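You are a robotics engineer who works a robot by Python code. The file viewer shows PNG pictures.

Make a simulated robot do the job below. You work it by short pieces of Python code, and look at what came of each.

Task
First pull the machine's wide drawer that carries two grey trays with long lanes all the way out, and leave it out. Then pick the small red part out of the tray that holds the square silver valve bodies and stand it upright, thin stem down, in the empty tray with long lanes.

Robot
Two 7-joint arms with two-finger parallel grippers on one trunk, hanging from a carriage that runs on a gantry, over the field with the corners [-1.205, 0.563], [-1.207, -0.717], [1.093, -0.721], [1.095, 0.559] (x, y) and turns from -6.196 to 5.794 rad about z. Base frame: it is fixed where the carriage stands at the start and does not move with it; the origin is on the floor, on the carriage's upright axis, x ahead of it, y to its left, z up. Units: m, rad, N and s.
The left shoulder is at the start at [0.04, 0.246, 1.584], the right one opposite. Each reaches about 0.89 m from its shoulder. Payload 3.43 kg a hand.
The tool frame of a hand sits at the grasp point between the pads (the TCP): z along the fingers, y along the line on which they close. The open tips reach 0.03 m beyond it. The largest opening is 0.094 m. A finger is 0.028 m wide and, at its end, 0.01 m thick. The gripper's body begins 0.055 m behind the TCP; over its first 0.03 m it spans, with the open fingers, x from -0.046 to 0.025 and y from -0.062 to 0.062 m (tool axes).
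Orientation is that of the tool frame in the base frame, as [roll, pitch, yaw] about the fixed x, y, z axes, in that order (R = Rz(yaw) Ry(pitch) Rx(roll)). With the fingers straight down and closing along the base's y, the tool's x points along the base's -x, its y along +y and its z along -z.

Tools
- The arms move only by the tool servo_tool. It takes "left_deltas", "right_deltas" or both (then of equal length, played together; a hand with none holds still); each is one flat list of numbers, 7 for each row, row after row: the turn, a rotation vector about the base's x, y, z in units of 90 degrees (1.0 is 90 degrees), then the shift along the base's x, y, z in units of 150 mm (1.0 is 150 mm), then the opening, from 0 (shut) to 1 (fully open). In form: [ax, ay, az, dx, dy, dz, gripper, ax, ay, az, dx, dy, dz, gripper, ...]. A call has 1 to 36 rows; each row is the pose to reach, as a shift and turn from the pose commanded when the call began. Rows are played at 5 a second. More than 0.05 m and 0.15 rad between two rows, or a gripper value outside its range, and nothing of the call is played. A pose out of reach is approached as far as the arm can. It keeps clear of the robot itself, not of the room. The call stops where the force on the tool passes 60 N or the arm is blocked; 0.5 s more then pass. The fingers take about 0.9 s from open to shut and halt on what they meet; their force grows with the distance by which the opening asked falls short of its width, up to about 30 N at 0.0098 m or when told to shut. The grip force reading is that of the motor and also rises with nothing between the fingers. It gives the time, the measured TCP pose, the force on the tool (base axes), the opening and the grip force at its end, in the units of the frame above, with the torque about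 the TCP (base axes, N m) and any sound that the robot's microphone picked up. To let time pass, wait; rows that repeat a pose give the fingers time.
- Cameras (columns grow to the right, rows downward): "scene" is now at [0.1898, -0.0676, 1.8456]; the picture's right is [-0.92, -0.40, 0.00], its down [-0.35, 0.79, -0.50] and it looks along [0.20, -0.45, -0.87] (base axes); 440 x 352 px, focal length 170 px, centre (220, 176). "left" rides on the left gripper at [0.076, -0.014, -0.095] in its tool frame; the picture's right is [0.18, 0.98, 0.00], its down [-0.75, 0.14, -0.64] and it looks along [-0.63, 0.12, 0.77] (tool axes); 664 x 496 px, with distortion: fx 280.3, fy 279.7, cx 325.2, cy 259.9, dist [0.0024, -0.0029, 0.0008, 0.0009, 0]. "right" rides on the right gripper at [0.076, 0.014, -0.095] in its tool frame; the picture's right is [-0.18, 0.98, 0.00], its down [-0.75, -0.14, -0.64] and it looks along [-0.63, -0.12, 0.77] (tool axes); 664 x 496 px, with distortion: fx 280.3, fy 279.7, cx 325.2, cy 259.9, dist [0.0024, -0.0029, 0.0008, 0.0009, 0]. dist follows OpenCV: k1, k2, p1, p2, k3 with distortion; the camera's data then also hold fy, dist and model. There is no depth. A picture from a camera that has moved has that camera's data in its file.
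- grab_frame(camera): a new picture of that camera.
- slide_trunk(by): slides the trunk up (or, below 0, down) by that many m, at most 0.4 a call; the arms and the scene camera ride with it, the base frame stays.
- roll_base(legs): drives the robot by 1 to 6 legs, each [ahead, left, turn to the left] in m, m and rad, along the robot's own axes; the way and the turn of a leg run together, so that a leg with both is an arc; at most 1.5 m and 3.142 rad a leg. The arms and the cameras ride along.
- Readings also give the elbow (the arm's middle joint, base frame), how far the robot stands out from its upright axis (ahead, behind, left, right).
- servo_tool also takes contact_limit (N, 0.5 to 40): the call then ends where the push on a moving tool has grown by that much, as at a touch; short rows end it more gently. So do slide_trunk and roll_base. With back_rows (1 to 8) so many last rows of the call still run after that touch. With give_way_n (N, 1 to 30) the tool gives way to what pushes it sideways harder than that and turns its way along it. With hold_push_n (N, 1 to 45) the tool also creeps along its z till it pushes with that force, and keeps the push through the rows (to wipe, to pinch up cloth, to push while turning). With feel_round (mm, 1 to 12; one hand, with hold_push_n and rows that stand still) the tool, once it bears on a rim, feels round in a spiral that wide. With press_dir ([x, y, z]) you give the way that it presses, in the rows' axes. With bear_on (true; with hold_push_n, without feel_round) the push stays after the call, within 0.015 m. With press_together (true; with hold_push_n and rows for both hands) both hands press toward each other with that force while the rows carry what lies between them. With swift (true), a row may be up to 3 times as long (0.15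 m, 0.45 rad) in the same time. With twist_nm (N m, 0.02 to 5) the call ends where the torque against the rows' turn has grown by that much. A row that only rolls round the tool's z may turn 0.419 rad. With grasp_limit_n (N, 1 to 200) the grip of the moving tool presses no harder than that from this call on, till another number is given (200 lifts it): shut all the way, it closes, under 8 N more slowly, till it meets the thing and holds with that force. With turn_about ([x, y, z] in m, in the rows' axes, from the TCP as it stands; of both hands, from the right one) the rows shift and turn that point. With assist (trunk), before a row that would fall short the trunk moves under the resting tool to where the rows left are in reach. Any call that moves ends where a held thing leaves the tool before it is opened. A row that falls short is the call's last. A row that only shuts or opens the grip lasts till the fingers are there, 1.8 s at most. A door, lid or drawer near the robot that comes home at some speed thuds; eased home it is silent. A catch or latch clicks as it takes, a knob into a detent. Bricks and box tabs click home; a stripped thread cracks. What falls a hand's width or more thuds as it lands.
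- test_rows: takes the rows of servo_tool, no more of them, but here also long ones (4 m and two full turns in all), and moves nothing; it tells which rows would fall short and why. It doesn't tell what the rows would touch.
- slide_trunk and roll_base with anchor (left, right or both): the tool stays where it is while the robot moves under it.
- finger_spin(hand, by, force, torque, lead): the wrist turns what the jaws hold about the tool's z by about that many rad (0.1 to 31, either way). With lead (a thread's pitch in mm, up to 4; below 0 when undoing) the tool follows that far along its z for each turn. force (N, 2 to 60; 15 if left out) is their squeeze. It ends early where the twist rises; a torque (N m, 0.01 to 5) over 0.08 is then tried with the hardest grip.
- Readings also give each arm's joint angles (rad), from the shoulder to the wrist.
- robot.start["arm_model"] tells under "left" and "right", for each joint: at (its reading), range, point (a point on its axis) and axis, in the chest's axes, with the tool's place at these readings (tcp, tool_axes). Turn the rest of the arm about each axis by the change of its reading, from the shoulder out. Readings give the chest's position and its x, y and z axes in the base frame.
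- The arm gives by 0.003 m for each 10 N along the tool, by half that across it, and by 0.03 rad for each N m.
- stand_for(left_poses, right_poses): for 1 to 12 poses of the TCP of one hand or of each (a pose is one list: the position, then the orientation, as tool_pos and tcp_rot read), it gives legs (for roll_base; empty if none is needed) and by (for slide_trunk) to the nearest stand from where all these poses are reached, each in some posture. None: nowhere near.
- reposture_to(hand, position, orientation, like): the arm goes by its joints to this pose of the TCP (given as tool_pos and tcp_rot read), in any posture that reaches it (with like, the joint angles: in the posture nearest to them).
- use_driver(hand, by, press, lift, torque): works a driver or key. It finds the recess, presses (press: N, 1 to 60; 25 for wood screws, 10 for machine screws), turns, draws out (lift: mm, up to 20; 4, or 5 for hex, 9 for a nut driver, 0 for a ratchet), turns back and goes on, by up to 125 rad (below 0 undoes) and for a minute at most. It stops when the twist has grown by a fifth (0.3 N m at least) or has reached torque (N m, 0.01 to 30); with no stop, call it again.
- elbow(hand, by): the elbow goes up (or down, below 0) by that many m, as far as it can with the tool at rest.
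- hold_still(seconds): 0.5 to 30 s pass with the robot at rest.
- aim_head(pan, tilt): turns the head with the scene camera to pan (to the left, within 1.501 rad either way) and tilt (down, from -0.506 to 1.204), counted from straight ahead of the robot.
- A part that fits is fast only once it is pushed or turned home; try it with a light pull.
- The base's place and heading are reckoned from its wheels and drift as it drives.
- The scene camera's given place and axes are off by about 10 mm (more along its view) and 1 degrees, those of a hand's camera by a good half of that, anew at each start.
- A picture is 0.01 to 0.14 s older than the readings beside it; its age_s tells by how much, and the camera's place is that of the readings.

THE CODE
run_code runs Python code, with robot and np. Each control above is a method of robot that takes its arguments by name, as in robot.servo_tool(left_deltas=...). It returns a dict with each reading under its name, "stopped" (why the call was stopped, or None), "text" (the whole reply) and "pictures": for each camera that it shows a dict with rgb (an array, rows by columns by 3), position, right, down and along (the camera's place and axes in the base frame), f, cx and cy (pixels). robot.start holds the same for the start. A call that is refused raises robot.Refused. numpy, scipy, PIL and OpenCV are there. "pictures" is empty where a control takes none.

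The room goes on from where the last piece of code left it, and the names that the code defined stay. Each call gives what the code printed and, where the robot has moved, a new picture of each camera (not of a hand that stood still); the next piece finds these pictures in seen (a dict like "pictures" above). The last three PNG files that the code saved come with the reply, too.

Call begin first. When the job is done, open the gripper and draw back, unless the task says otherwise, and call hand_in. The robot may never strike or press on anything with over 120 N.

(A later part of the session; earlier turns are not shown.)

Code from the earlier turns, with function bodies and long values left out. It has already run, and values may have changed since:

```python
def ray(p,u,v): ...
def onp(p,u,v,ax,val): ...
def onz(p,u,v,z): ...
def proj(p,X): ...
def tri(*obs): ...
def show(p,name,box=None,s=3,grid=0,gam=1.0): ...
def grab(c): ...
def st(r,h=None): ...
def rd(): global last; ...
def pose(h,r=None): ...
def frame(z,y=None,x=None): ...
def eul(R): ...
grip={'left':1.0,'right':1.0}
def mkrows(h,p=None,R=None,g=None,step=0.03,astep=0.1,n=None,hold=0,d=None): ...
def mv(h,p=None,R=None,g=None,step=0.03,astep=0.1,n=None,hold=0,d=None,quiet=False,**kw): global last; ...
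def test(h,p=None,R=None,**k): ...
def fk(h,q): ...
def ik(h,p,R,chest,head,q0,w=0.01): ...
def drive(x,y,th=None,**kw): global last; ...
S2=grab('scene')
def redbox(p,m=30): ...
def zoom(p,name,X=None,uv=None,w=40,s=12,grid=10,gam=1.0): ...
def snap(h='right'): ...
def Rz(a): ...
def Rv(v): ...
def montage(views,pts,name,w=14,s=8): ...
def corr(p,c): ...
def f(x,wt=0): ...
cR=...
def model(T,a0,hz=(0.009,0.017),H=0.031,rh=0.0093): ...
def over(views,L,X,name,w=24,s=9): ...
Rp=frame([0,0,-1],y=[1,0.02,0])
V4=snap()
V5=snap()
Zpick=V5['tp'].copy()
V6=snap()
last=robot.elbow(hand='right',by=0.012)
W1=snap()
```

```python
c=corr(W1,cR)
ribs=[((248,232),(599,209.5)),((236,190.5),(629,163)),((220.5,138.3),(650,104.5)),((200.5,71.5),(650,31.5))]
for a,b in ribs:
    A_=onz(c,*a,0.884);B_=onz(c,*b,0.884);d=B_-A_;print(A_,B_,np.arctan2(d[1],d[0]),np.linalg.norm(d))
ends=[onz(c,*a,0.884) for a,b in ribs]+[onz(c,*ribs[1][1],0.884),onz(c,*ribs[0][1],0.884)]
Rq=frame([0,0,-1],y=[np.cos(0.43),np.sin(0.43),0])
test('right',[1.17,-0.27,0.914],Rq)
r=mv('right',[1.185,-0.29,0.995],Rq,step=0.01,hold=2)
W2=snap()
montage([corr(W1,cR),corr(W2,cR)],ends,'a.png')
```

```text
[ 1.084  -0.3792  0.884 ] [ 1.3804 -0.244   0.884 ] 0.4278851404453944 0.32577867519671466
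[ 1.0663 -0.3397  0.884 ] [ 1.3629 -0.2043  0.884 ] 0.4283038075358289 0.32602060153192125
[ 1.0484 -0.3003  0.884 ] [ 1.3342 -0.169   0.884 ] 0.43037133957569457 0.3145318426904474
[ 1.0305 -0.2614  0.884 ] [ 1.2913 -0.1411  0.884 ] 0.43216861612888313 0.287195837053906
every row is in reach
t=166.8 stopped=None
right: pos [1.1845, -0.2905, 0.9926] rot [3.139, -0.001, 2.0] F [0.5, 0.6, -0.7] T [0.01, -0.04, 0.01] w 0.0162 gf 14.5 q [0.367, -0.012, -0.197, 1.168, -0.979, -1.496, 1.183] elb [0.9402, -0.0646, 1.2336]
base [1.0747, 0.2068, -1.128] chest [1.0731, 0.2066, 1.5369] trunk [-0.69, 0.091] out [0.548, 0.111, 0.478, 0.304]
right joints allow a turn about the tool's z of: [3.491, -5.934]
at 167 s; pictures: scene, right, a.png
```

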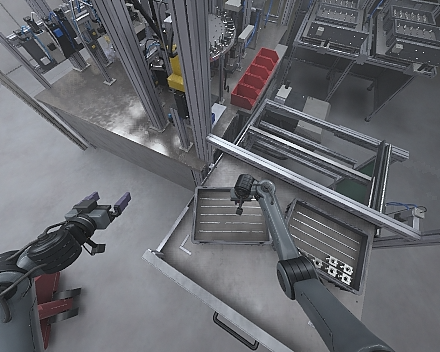

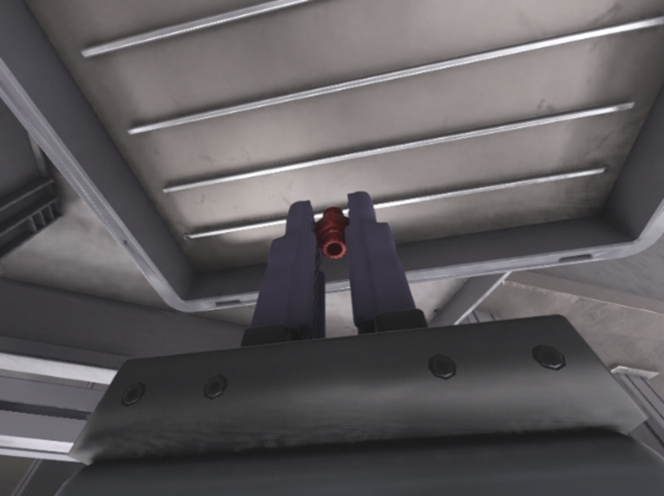

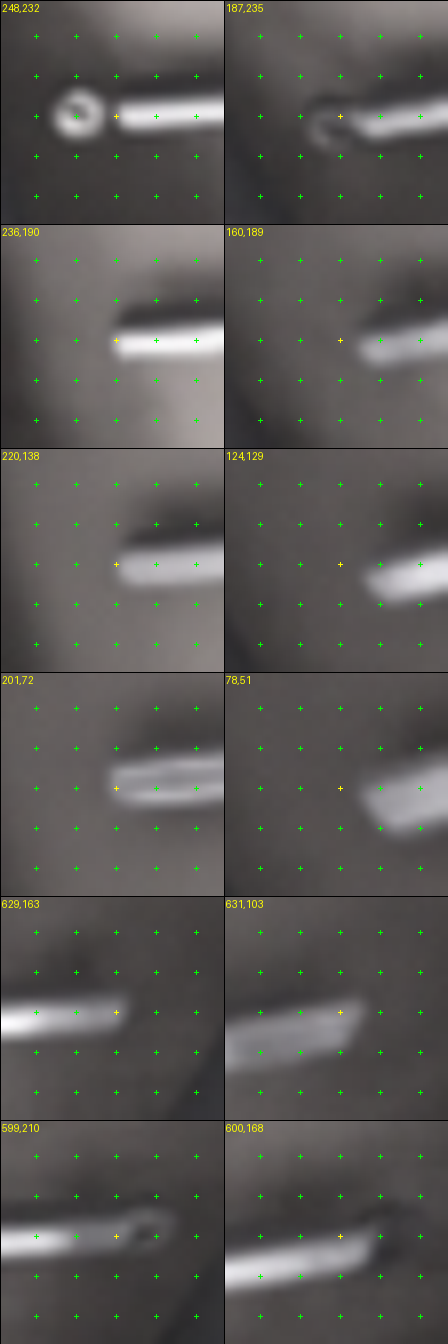

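```python
u=np.array([np.cos(0.429),np.sin(0.429),0]);v=np.array([-u[1],u[0],0])
c2=corr(W2,cR)
a=onz(c2,162.7,190.3,0.884);b=onz(c2,127.5,131.3,0.884);print(a,b,(a-ends[1])@v,(b-ends[2])@v)
Pl=(a+b)/2+0.125*u;print(Pl)
r=mv('right',[Pl[0],Pl[1],0.965],Rq,step=0.008)
r=mv('right',[Pl[0],Pl[1],0.924],Rq,step=0.004,contact_limit=3)
W3=snap();show(W3,'a.png',box=(200,100,480,340),s=4,grid=10,gam=0.8)
print(W3['tp'],eul(W3['tR']))
```

```text
[ 1.0682 -0.3403  0.884 ] [ 1.0502 -0.301   0.884 ] -0.0013399276540044258 -0.0014302486400487586
[ 1.1729 -0.2687  0.884 ]
t=168.7 stopped=None
right: pos [1.1726, -0.2673, 0.9655] rot [3.139, -0.001, 2.0] F [-0.5, 1.1, 0.6] T [-0.03, -0.03, 0.01] w 0.0162 gf 13.9 q [0.304, 0.037, -0.272, 1.201, -0.934, -1.426, 1.197] elb [0.9193, -0.0536, 1.2232]
base [1.0747, 0.2068, -1.128] chest [1.0731, 0.2066, 1.5369] trunk [-0.69, 0.091] out [0.522, 0.111, 0.478, 0.314]
right joints allow a turn about the tool's z of: [3.316, -5.934]
t=171.4 stopped=None
right: pos [1.1739, -0.271, 0.9232] rot [-3.135, -0.002, 1.999] F [-0.8, 0.8, 0.5] T [-0.02, 0.0, 0.0] w 0.0162 gf 14.3 q [0.36, 0.084, -0.428, 1.045, -0.775, -1.264, 1.148] elb [0.9157, -0.0726, 1.2299]
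base [1.0747, 0.2068, -1.128] chest [1.0731, 0.2066, 1.5369] trunk [-0.69, 0.091] out [0.526, 0.111, 0.478, 0.334]
right joints allow a turn about the tool's z of: [2.793, -5.76]
[ 1.1738 -0.271   0.9233] [-3.1349999999999993, 0.0, 1.999]
at 172 s; pictures: scene, right, a.png
```

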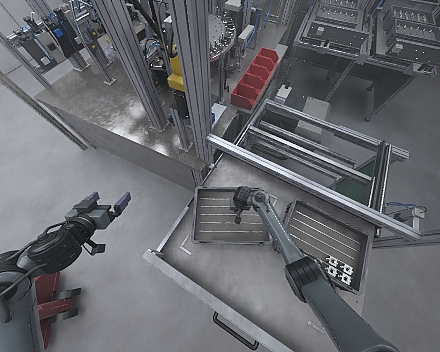

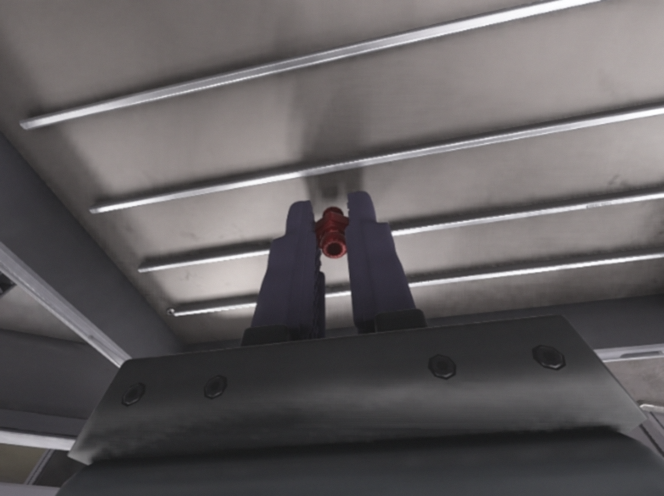

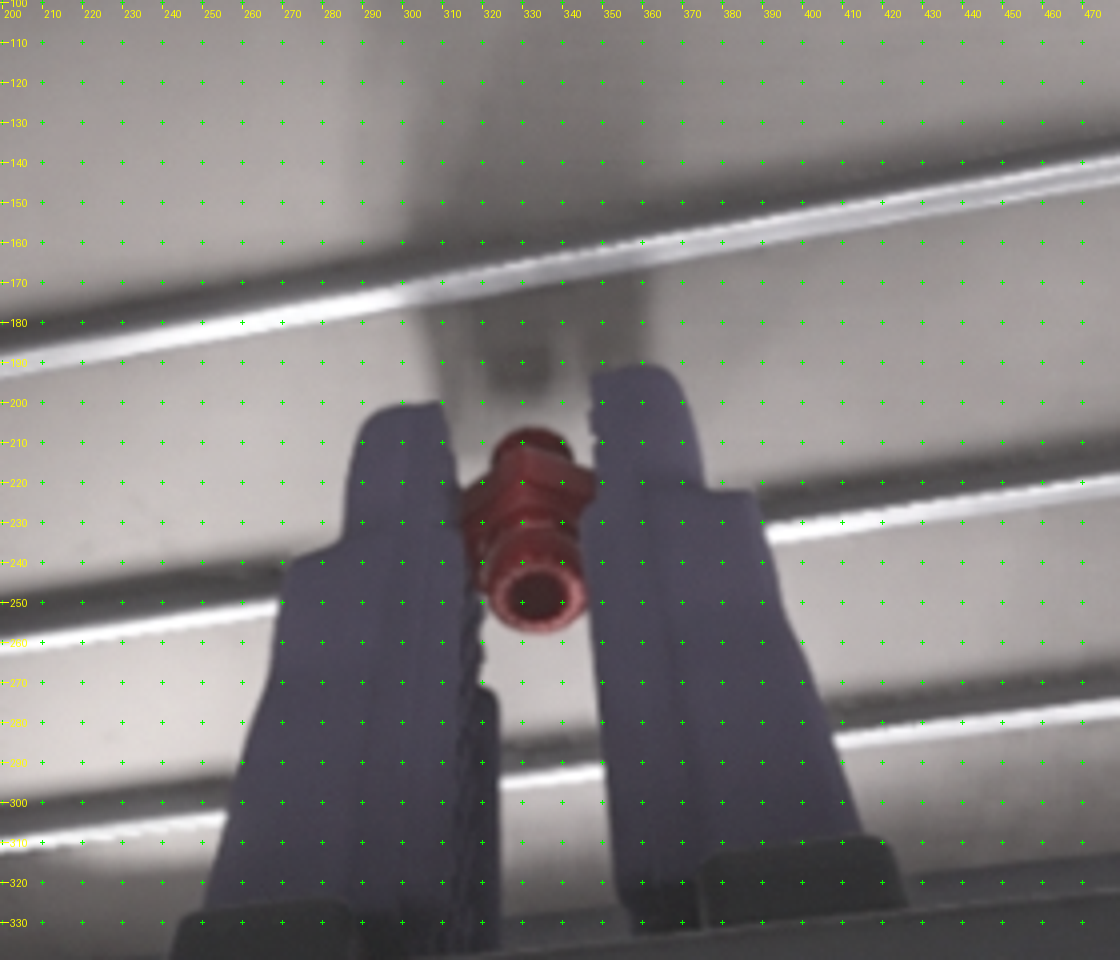

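```python
c3=corr(W3,cR);print((onz(c3,333,167.5,0.883)-W3['tp'])@v,(onz(c3,333,242,0.883)-W3['tp'])@v)
r=mv('right',W3['tp']+0.0025*v+[0,0,-0.004],Rq,n=4,hold=2)
r=mv('right',d=[0,0,-0.011],n=22,contact_limit=2)
W4=snap();st(last,'right');show(W4,'a.png',box=(200,100,480,340),s=4,grid=10,gam=0.8)
```

```text
0.0246259956003701 -0.018853452141323127
t=173.2 stopped=None
right: pos [1.1734, -0.2685, 0.9213] rot [3.139, 0.0, 1.999] F [0.6, 0.0, -0.1] T [0.01, -0.01, -0.04] w 0.0162 gf 13.7 q [0.354, 0.087, -0.429, 1.044, -0.771, -1.248, 1.145] elb [0.9121, -0.0736, 1.2317]
base [1.0747, 0.2068, -1.128] chest [1.0731, 0.2066, 1.5369] trunk [-0.69, 0.091] out [0.524, 0.111, 0.478, 0.335]
right joints allow a turn about the tool's z of: [2.793, -5.76]
t=177.2 stopped=stopped in row 17 (right hand): the force on the tool changed by as much as was asked; the commanded pose now lies on the row's line, as far along as the tool got
right: pos [1.1726, -0.2677, 0.9131] rot [3.139, 0.0, 1.999] F [-0.3, 0.4, 0.5] T [0.01, 0.0, 0.0] w 0.0162 gf 14.2 q [0.361, 0.089, -0.447, 1.018, -0.747, -1.223, 1.133] elb [0.9177, -0.0715, 1.2291]
base [1.0747, 0.2068, -1.128] chest [1.0731, 0.2066, 1.5369] trunk [-0.69, 0.091] out [0.524, 0.111, 0.478, 0.336]
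right joints allow a turn about the tool's z of: [2.618, -5.76]
stopped in row 17 (right hand): the force on the tool changed by as much as was asked; the commanded pose now lies on the row's line, as far along as the tool got
t=177.7 stopped=None
right: pos [1.1726, -0.2677, 0.9131] rot [3.139, 0.0, 1.999] F [0.0, -0.2, 0.2] T [0.0, -0.01, -0.02] w 0.0162 gf 13.7 q [0.361, 0.089, -0.447, 1.018, -0.747, -1.223, 1.133] elb [0.9177, -0.0715, 1.2291]
base [1.0747, 0.2068, -1.128] chest [1.0731, 0.2066, 1.5369] trunk [-0.69, 0.091] out [0.524, 0.111, 0.478, 0.336]
at 178 s; pictures: scene, right, a.png
```

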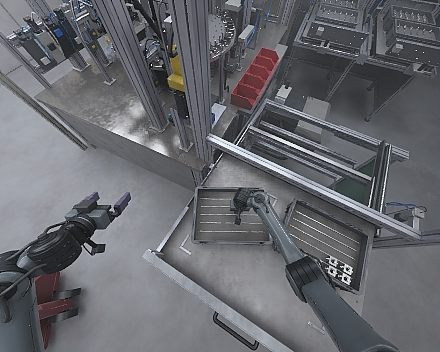

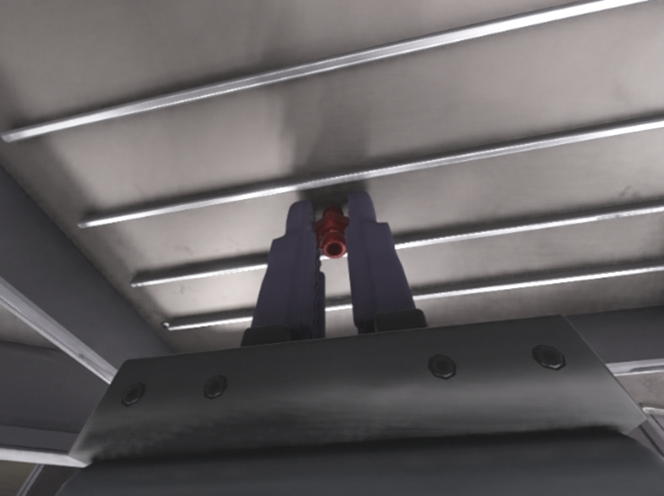

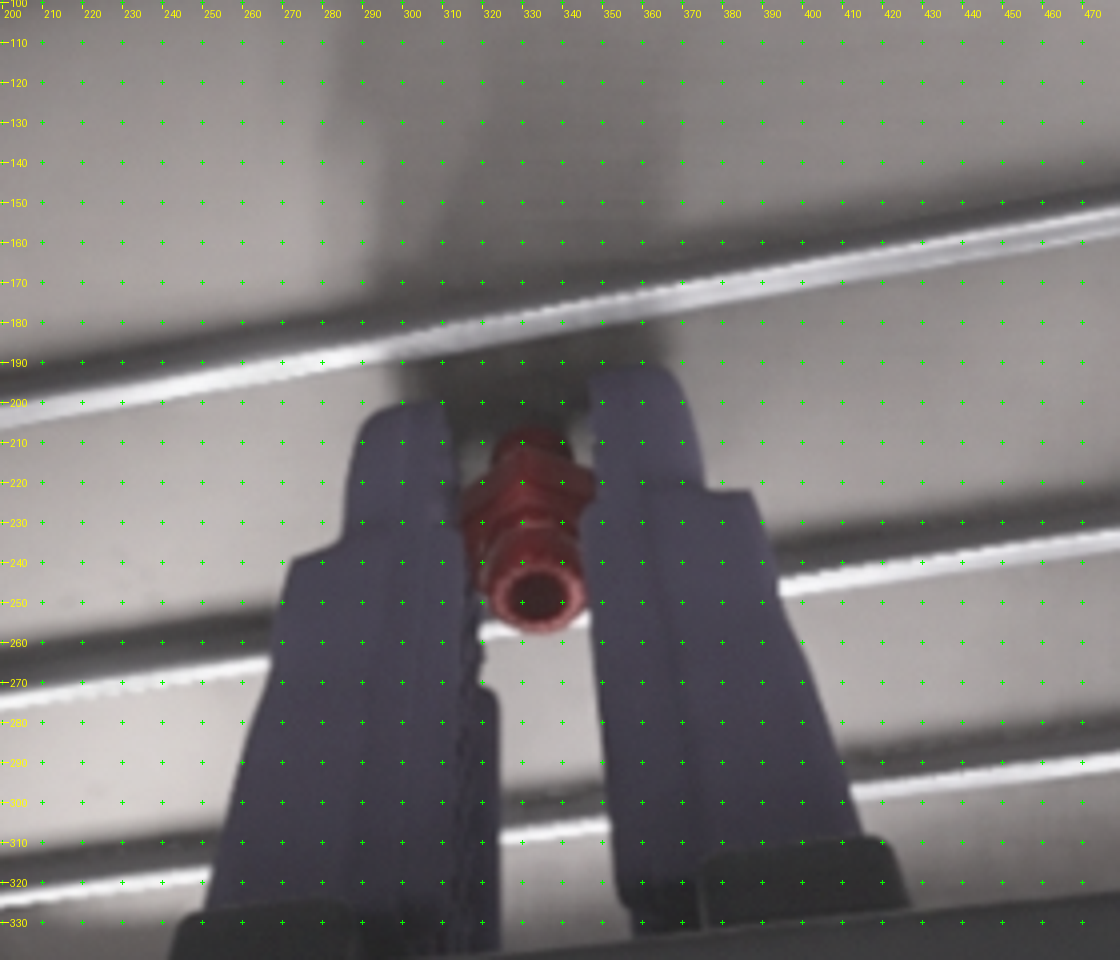

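```python
r=mv('right',d=[0,0,-0.0006],n=2,hold=6)
```

```text
t=179.3 stopped=None
right: pos [1.1726, -0.2668, 0.915] rot [3.139, 0.0, 1.999] F [0.2, 0.5, 0.0] T [0.01, -0.01, -0.02] w 0.0162 gf 14.2 q [0.358, 0.091, -0.447, 1.023, -0.749, -1.225, 1.134] elb [0.9154, -0.0732, 1.2303]
base [1.0747, 0.2068, -1.128] chest [1.0731, 0.2066, 1.5369] trunk [-0.69, 0.091] out [0.523, 0.111, 0.478, 0.337]
right joints allow a turn about the tool's z of: [2.618, -5.76]
at 179 s; pictures: scene
```

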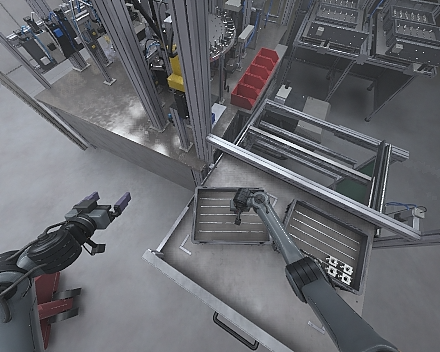

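```python
for i in range(8):
    r=mv('right',d=[0,0,-0.0005],n=1,hold=6,quiet=True)
    print(i,r['right_tool_pos'],r['right_contact_force'],r['right_ft_torque'])
    if r['right_contact_force'][2]>1.2: break
W5=snap();show(W5,'a.png',box=(200,100,480,340),s=4,grid=10,gam=0.8)
```

```text
0 [1.1727, -0.2669, 0.915] [-1.0, 0.6, 2.9] [0.03, 0.02, 0.02]
at 181 s; pictures: scene, a.png
```

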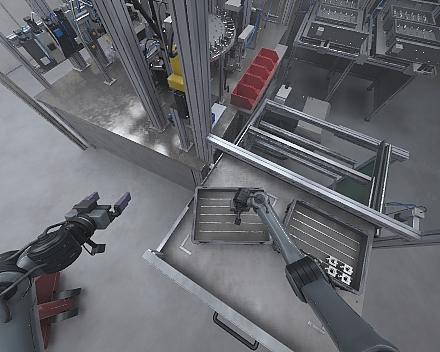

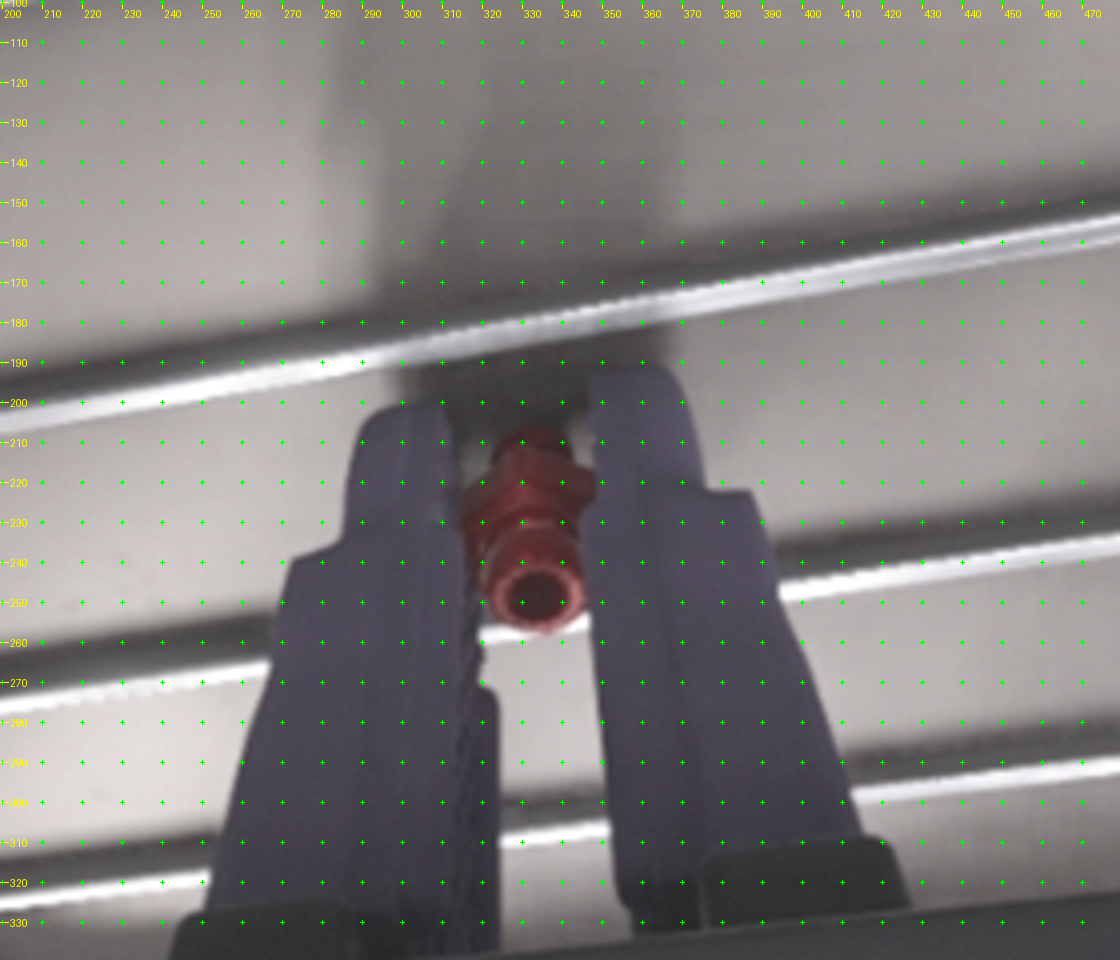

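```python
r=mv('right',d=[0,0,0.0003],n=1,hold=5)
rows=[]
for g in (0.14,0.175,0.175,0.21,0.21,0.25,0.25,0.3,0.35,0.4,0.45,0.45,0.45): rows+=[0,0,0,0,0,0,g]
last=robot.servo_tool(right_deltas=rows);grip['right']=0.45;st(last,'right')
W6=snap();show(W6,'a.png',box=(240,140,440,320),s=5,grid=10,gam=0.8)
```

```text
t=182.6 stopped=None
right: pos [1.1728, -0.2671, 0.9144] rot [3.139, 0.0, 1.999] F [-0.2, -0.2, 0.8] T [0.03, 0.03, 0.0] w 0.0162 gf 14.2 q [0.36, 0.089, -0.449, 1.019, -0.747, -1.225, 1.134] elb [0.9133, -0.0729, 1.229]
base [1.0747, 0.2068, -1.128] chest [1.0731, 0.2066, 1.5369] trunk [-0.69, 0.091] out [0.523, 0.111, 0.478, 0.336]
right joints allow a turn about the tool's z of: [2.618, -5.76]
t=186.6 stopped=None
right: pos [1.1728, -0.2676, 0.914] rot [3.139, -0.001, 1.999] F [-0.2, 0.6, -0.2] T [0.02, 0.0, -0.01] w 0.0424 gf 0.2 q [0.361, 0.089, -0.449, 1.016, -0.745, -1.223, 1.131] elb [0.9182, -0.0742, 1.227]
base [1.0747, 0.2068, -1.128] chest [1.0731, 0.2066, 1.5369] trunk [-0.69, 0.091] out [0.524, 0.111, 0.478, 0.336]
right joints allow a turn about the tool's z of: [2.618, -5.76]
at 187 s; pictures: scene, right, a.png
```

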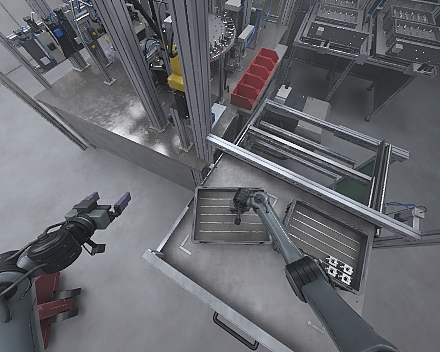

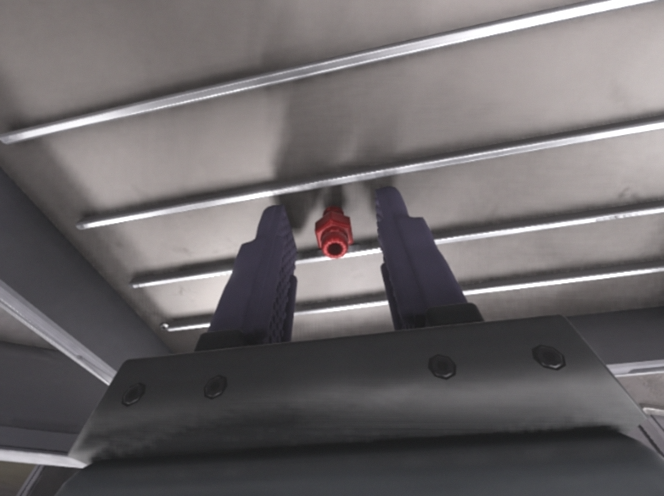

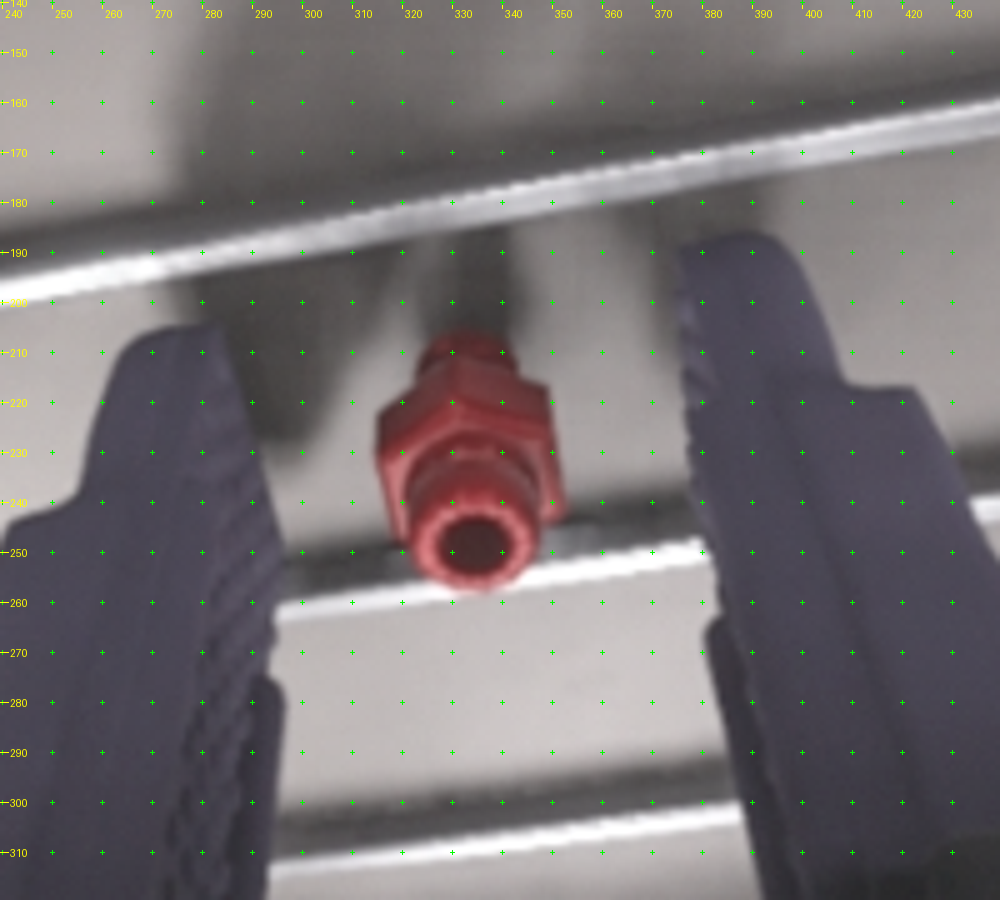

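```python
Pp=pose('right')[0].copy()
r=mv('right',d=[0,0,0.04],step=0.004)
r=mv('right',d=[0,0,0.05],step=0.008)
Rs=Rv(-0.75*u)@Rq
Ps=np.array([Pp[0],Pp[1],0.985])+0.03*v
t=test('right',Ps,Rs)
if 'every row' in t['text']:
    r=mv('right',Ps,Rs,g=1.0,step=0.01,astep=0.06)
    W7=snap();c=redbox(W7);print(c);zoom(W7,'a.png',uv=c[0][1],w=36,s=13,gam=0.85)
```

```text
t=189.6 stopped=None
right: pos [1.1728, -0.2665, 0.9524] rot [3.139, -0.001, 1.999] F [0.1, 0.8, -0.6] T [0.01, -0.01, -0.03] w 0.0424 gf 0.0 q [0.311, 0.054, -0.316, 1.164, -0.876, -1.379, 1.171] elb [0.9157, -0.0569, 1.2217]
base [1.0747, 0.2068, -1.128] chest [1.0731, 0.2066, 1.5369] trunk [-0.69, 0.091] out [0.522, 0.111, 0.478, 0.321]
right joints allow a turn about the tool's z of: [3.316, -5.934]
t=191.3 stopped=None
right: pos [1.1698, -0.2681, 1.0026] rot [3.138, -0.001, 1.999] F [0.3, -0.5, -0.1] T [0.03, -0.02, 0.02] w 0.0424 gf 0.1 q [0.264, -0.054, -0.117, 1.314, -1.012, -1.592, 1.157] elb [0.9364, -0.0335, 1.2203]
base [1.0747, 0.2068, -1.128] chest [1.0731, 0.2066, 1.5369] trunk [-0.69, 0.091] out [0.523, 0.111, 0.478, 0.307]
right joints allow a turn about the tool's z of: [3.84, -4.712]
every row is in reach
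t=194.3 stopped=None
right: pos [1.163, -0.2397, 0.9856] rot [-3.137, 0.749, 2.006] F [0.0, 1.0, -0.3] T [0.0, 0.02, 0.03] w 0.0937 gf 0.0 q [0.557, 0.588, -1.623, 1.669, 0.461, -1.056, 1.218] elb [0.7865, -0.1458, 1.2819]
base [1.0747, 0.2068, -1.128] chest [1.0732, 0.2065, 1.5365] trunk [-0.69, 0.091] out [0.474, 0.11, 0.479, 0.478]
right joints allow a turn about the tool's z of: [3.142, -5.934]
[([301, 75, 32, 57, 1266], [316.3, 104.2]), ([281, 253, 76, 22, 1111], [314.9, 262.7])]
at 195 s; pictures: scene, right, a.png
```

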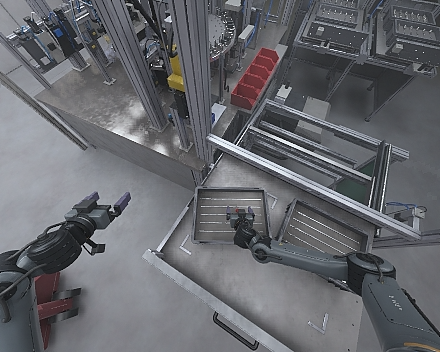

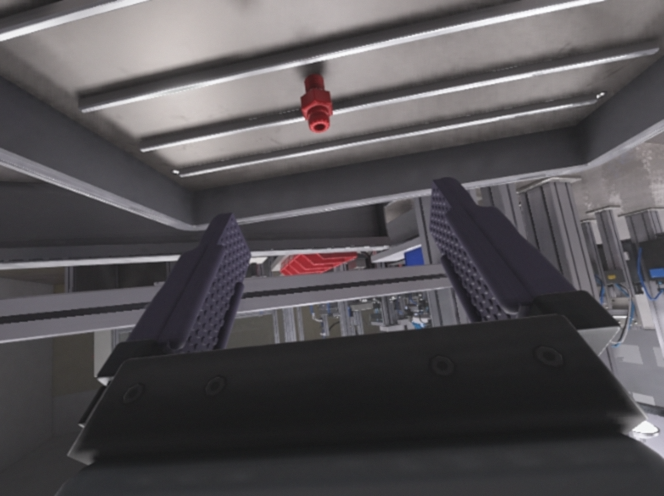

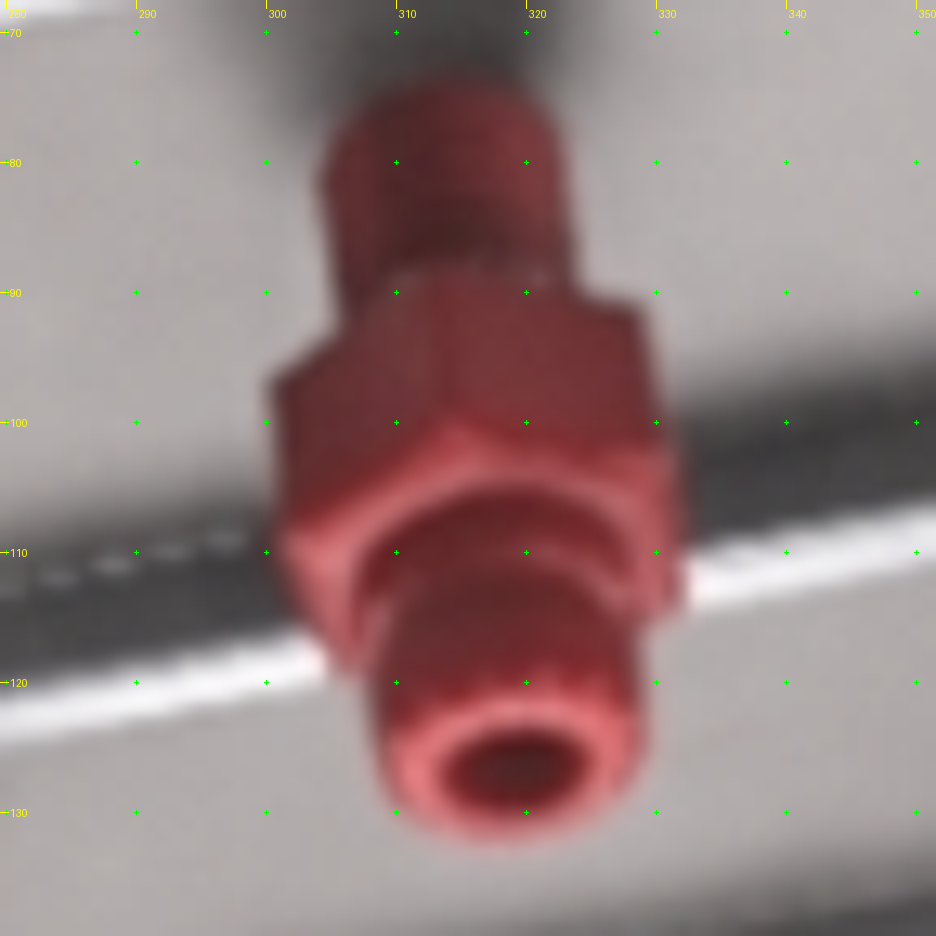

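```python
c7=corr(W7,cR)
for z,w in ((0.880,18.6),(0.903,21.0)): print('dia mm',1000*w*((np.array([Pp[0],Pp[1],z])-c7['position'])@c7['along'])/280.3)
t=test('right',d=0.06*v+[0,0,0.14])
if 'every row' in t['text']: r=mv('right',d=0.06*v+[0,0,0.14],step=0.015)
last=robot.slide_trunk(by=0.068);st(last,'right')
r=drive(1.0586,0.5379,-1.635)
robot.aim_head(pan=0.0,tilt=0.8);S9=grab('scene')
show(S9,'a.png',box=(90,140,370,320),s=5,grid=10)
print(onz(S9,338.5,299.7,0.958),onz(S2,338.5,299.7,0.958))
```

```text
dia mm 10.549014918463229
dia mm 11.680469279425397
every row is in reach
t=197.4 stopped=None
right: pos [1.1356, -0.1858, 1.1253] rot [-3.138, 0.747, 2.005] F [-0.3, 0.9, 1.0] T [0.01, 0.02, 0.01] w 0.0937 gf 0.0 q [0.99, 0.665, -2.098, 2.182, 0.878, -1.456, 1.115] elb [0.7971, -0.2244, 1.3678]
base [1.0747, 0.2068, -1.128] chest [1.073, 0.2075, 1.5358] trunk [-0.69, 0.091] out [0.436, 0.11, 0.479, 0.512]
right joints allow a turn about the tool's z of: [2.269, -5.934]
t=198.8 stopped=None
right: pos [1.1358, -0.186, 1.1932] rot [-3.138, 0.751, 2.006] F [0.6, -0.5, 0.2] T [-0.02, 0.03, -0.01] w 0.0937 gf 0.1 q [1.009, 0.654, -2.124, 2.18, 0.901, -1.459, 1.115] elb [0.8023, -0.2223, 1.438]
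base [1.0747, 0.2068, -1.128] chest [1.0729, 0.2082, 1.6041] trunk [-0.758, 0.023] out [0.436, 0.109, 0.479, 0.51]
t=202.2 stopped=None
left: pos [1.3707, 0.1224, 1.3396] rot [3.141, 0.924, 1.507] F [0.1, -0.7, -0.4] T [0.02, 0.02, 0.02] w 0.0941 gf 0.0 q [-0.316, 0.433, 0.508, 2.499, -1.211, -0.901, 1.354] elb [1.4607, 0.5458, 1.3074]
right: pos [0.9197, 0.1704, 1.1939] rot [-3.137, 0.752, 1.502] F [0.0, -0.1, -0.1] T [0.0, 0.01, 0.04] w 0.0937 gf 0.1 q [1.005, 0.654, -2.121, 2.178, 0.899, -1.456, 1.114] elb [0.6071, 0.2958, 1.4389]
base [1.055, 0.5429, -1.629] chest [1.0545, 0.5439, 1.604] trunk [-0.757, 0.024] out [0.436, 0.109, 0.479, 0.51]
[0.5039 0.1933 0.958 ] [0.5034 0.1943 0.958 ]
at 203 s; pictures: scene, right, left, a.png
```

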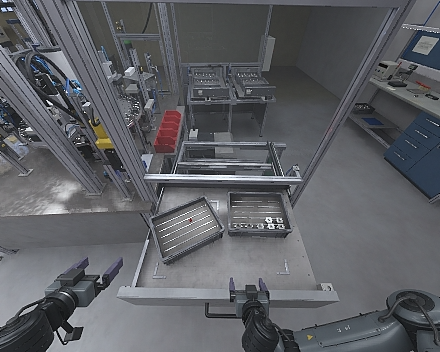

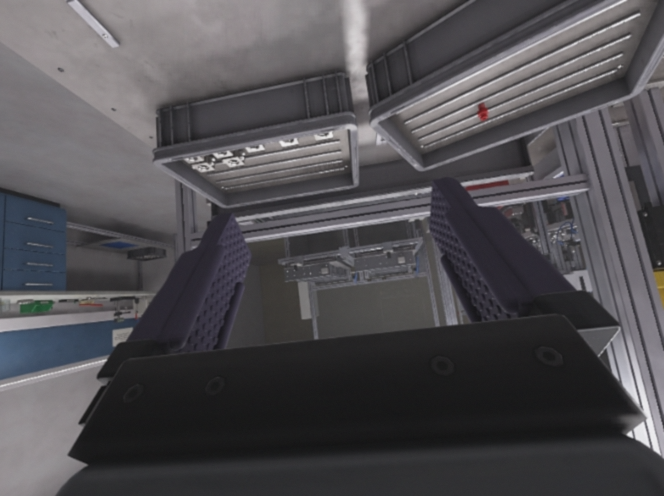

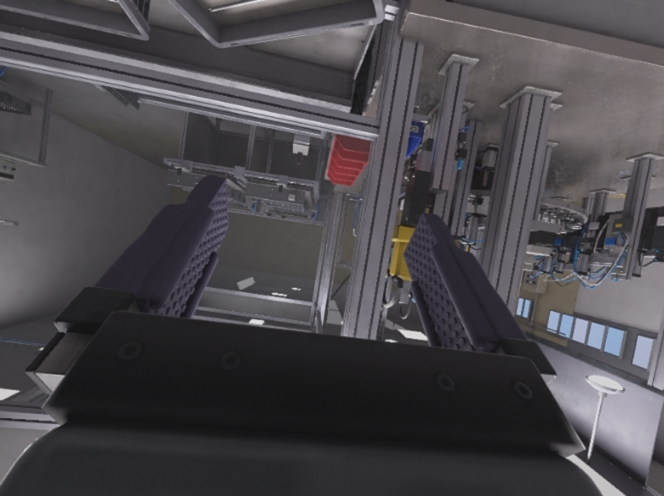

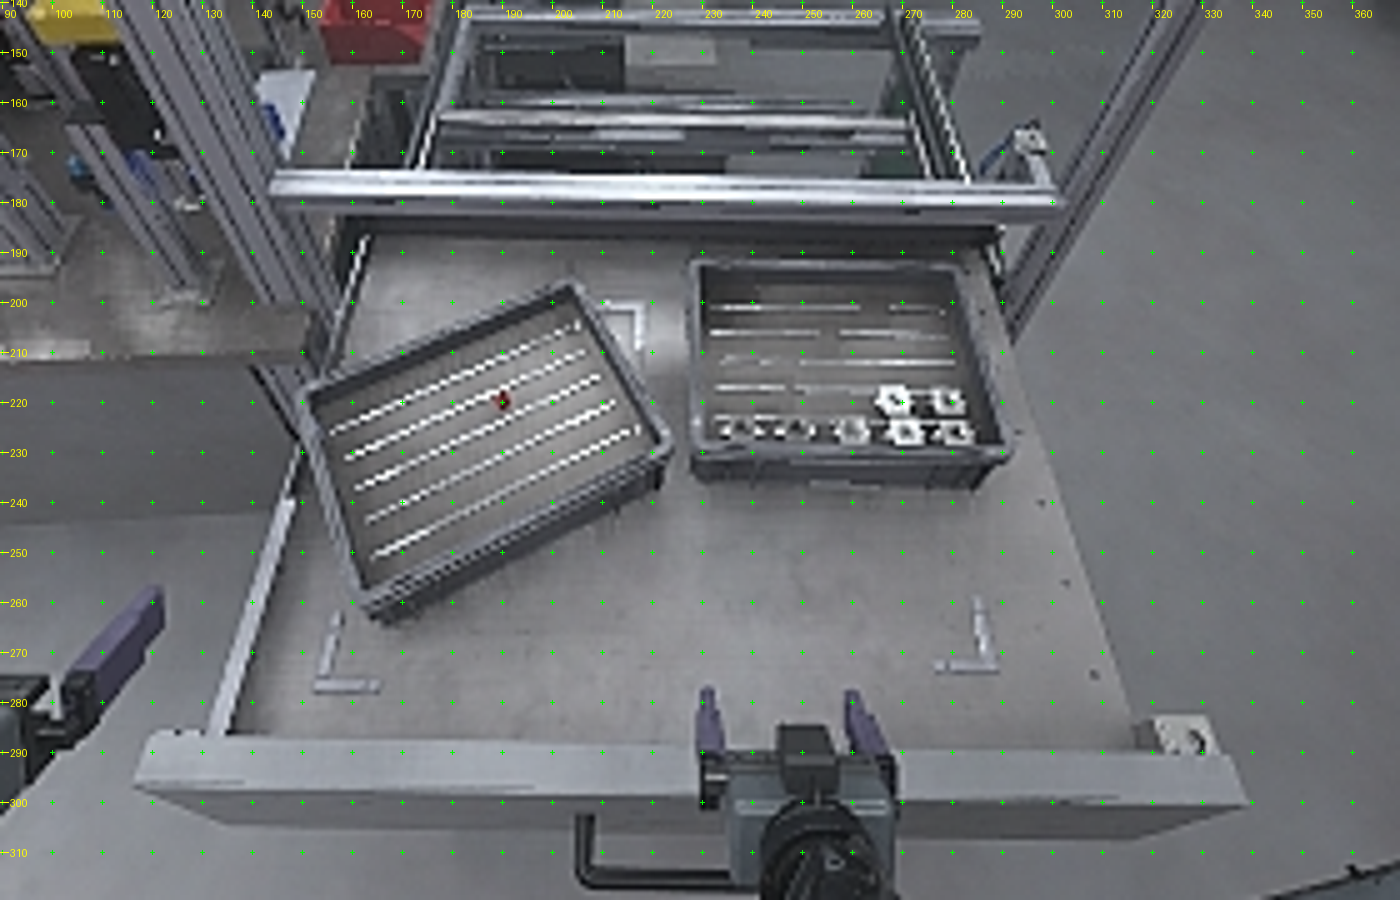

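Request:
hand_in()

```text
Handed in.
```

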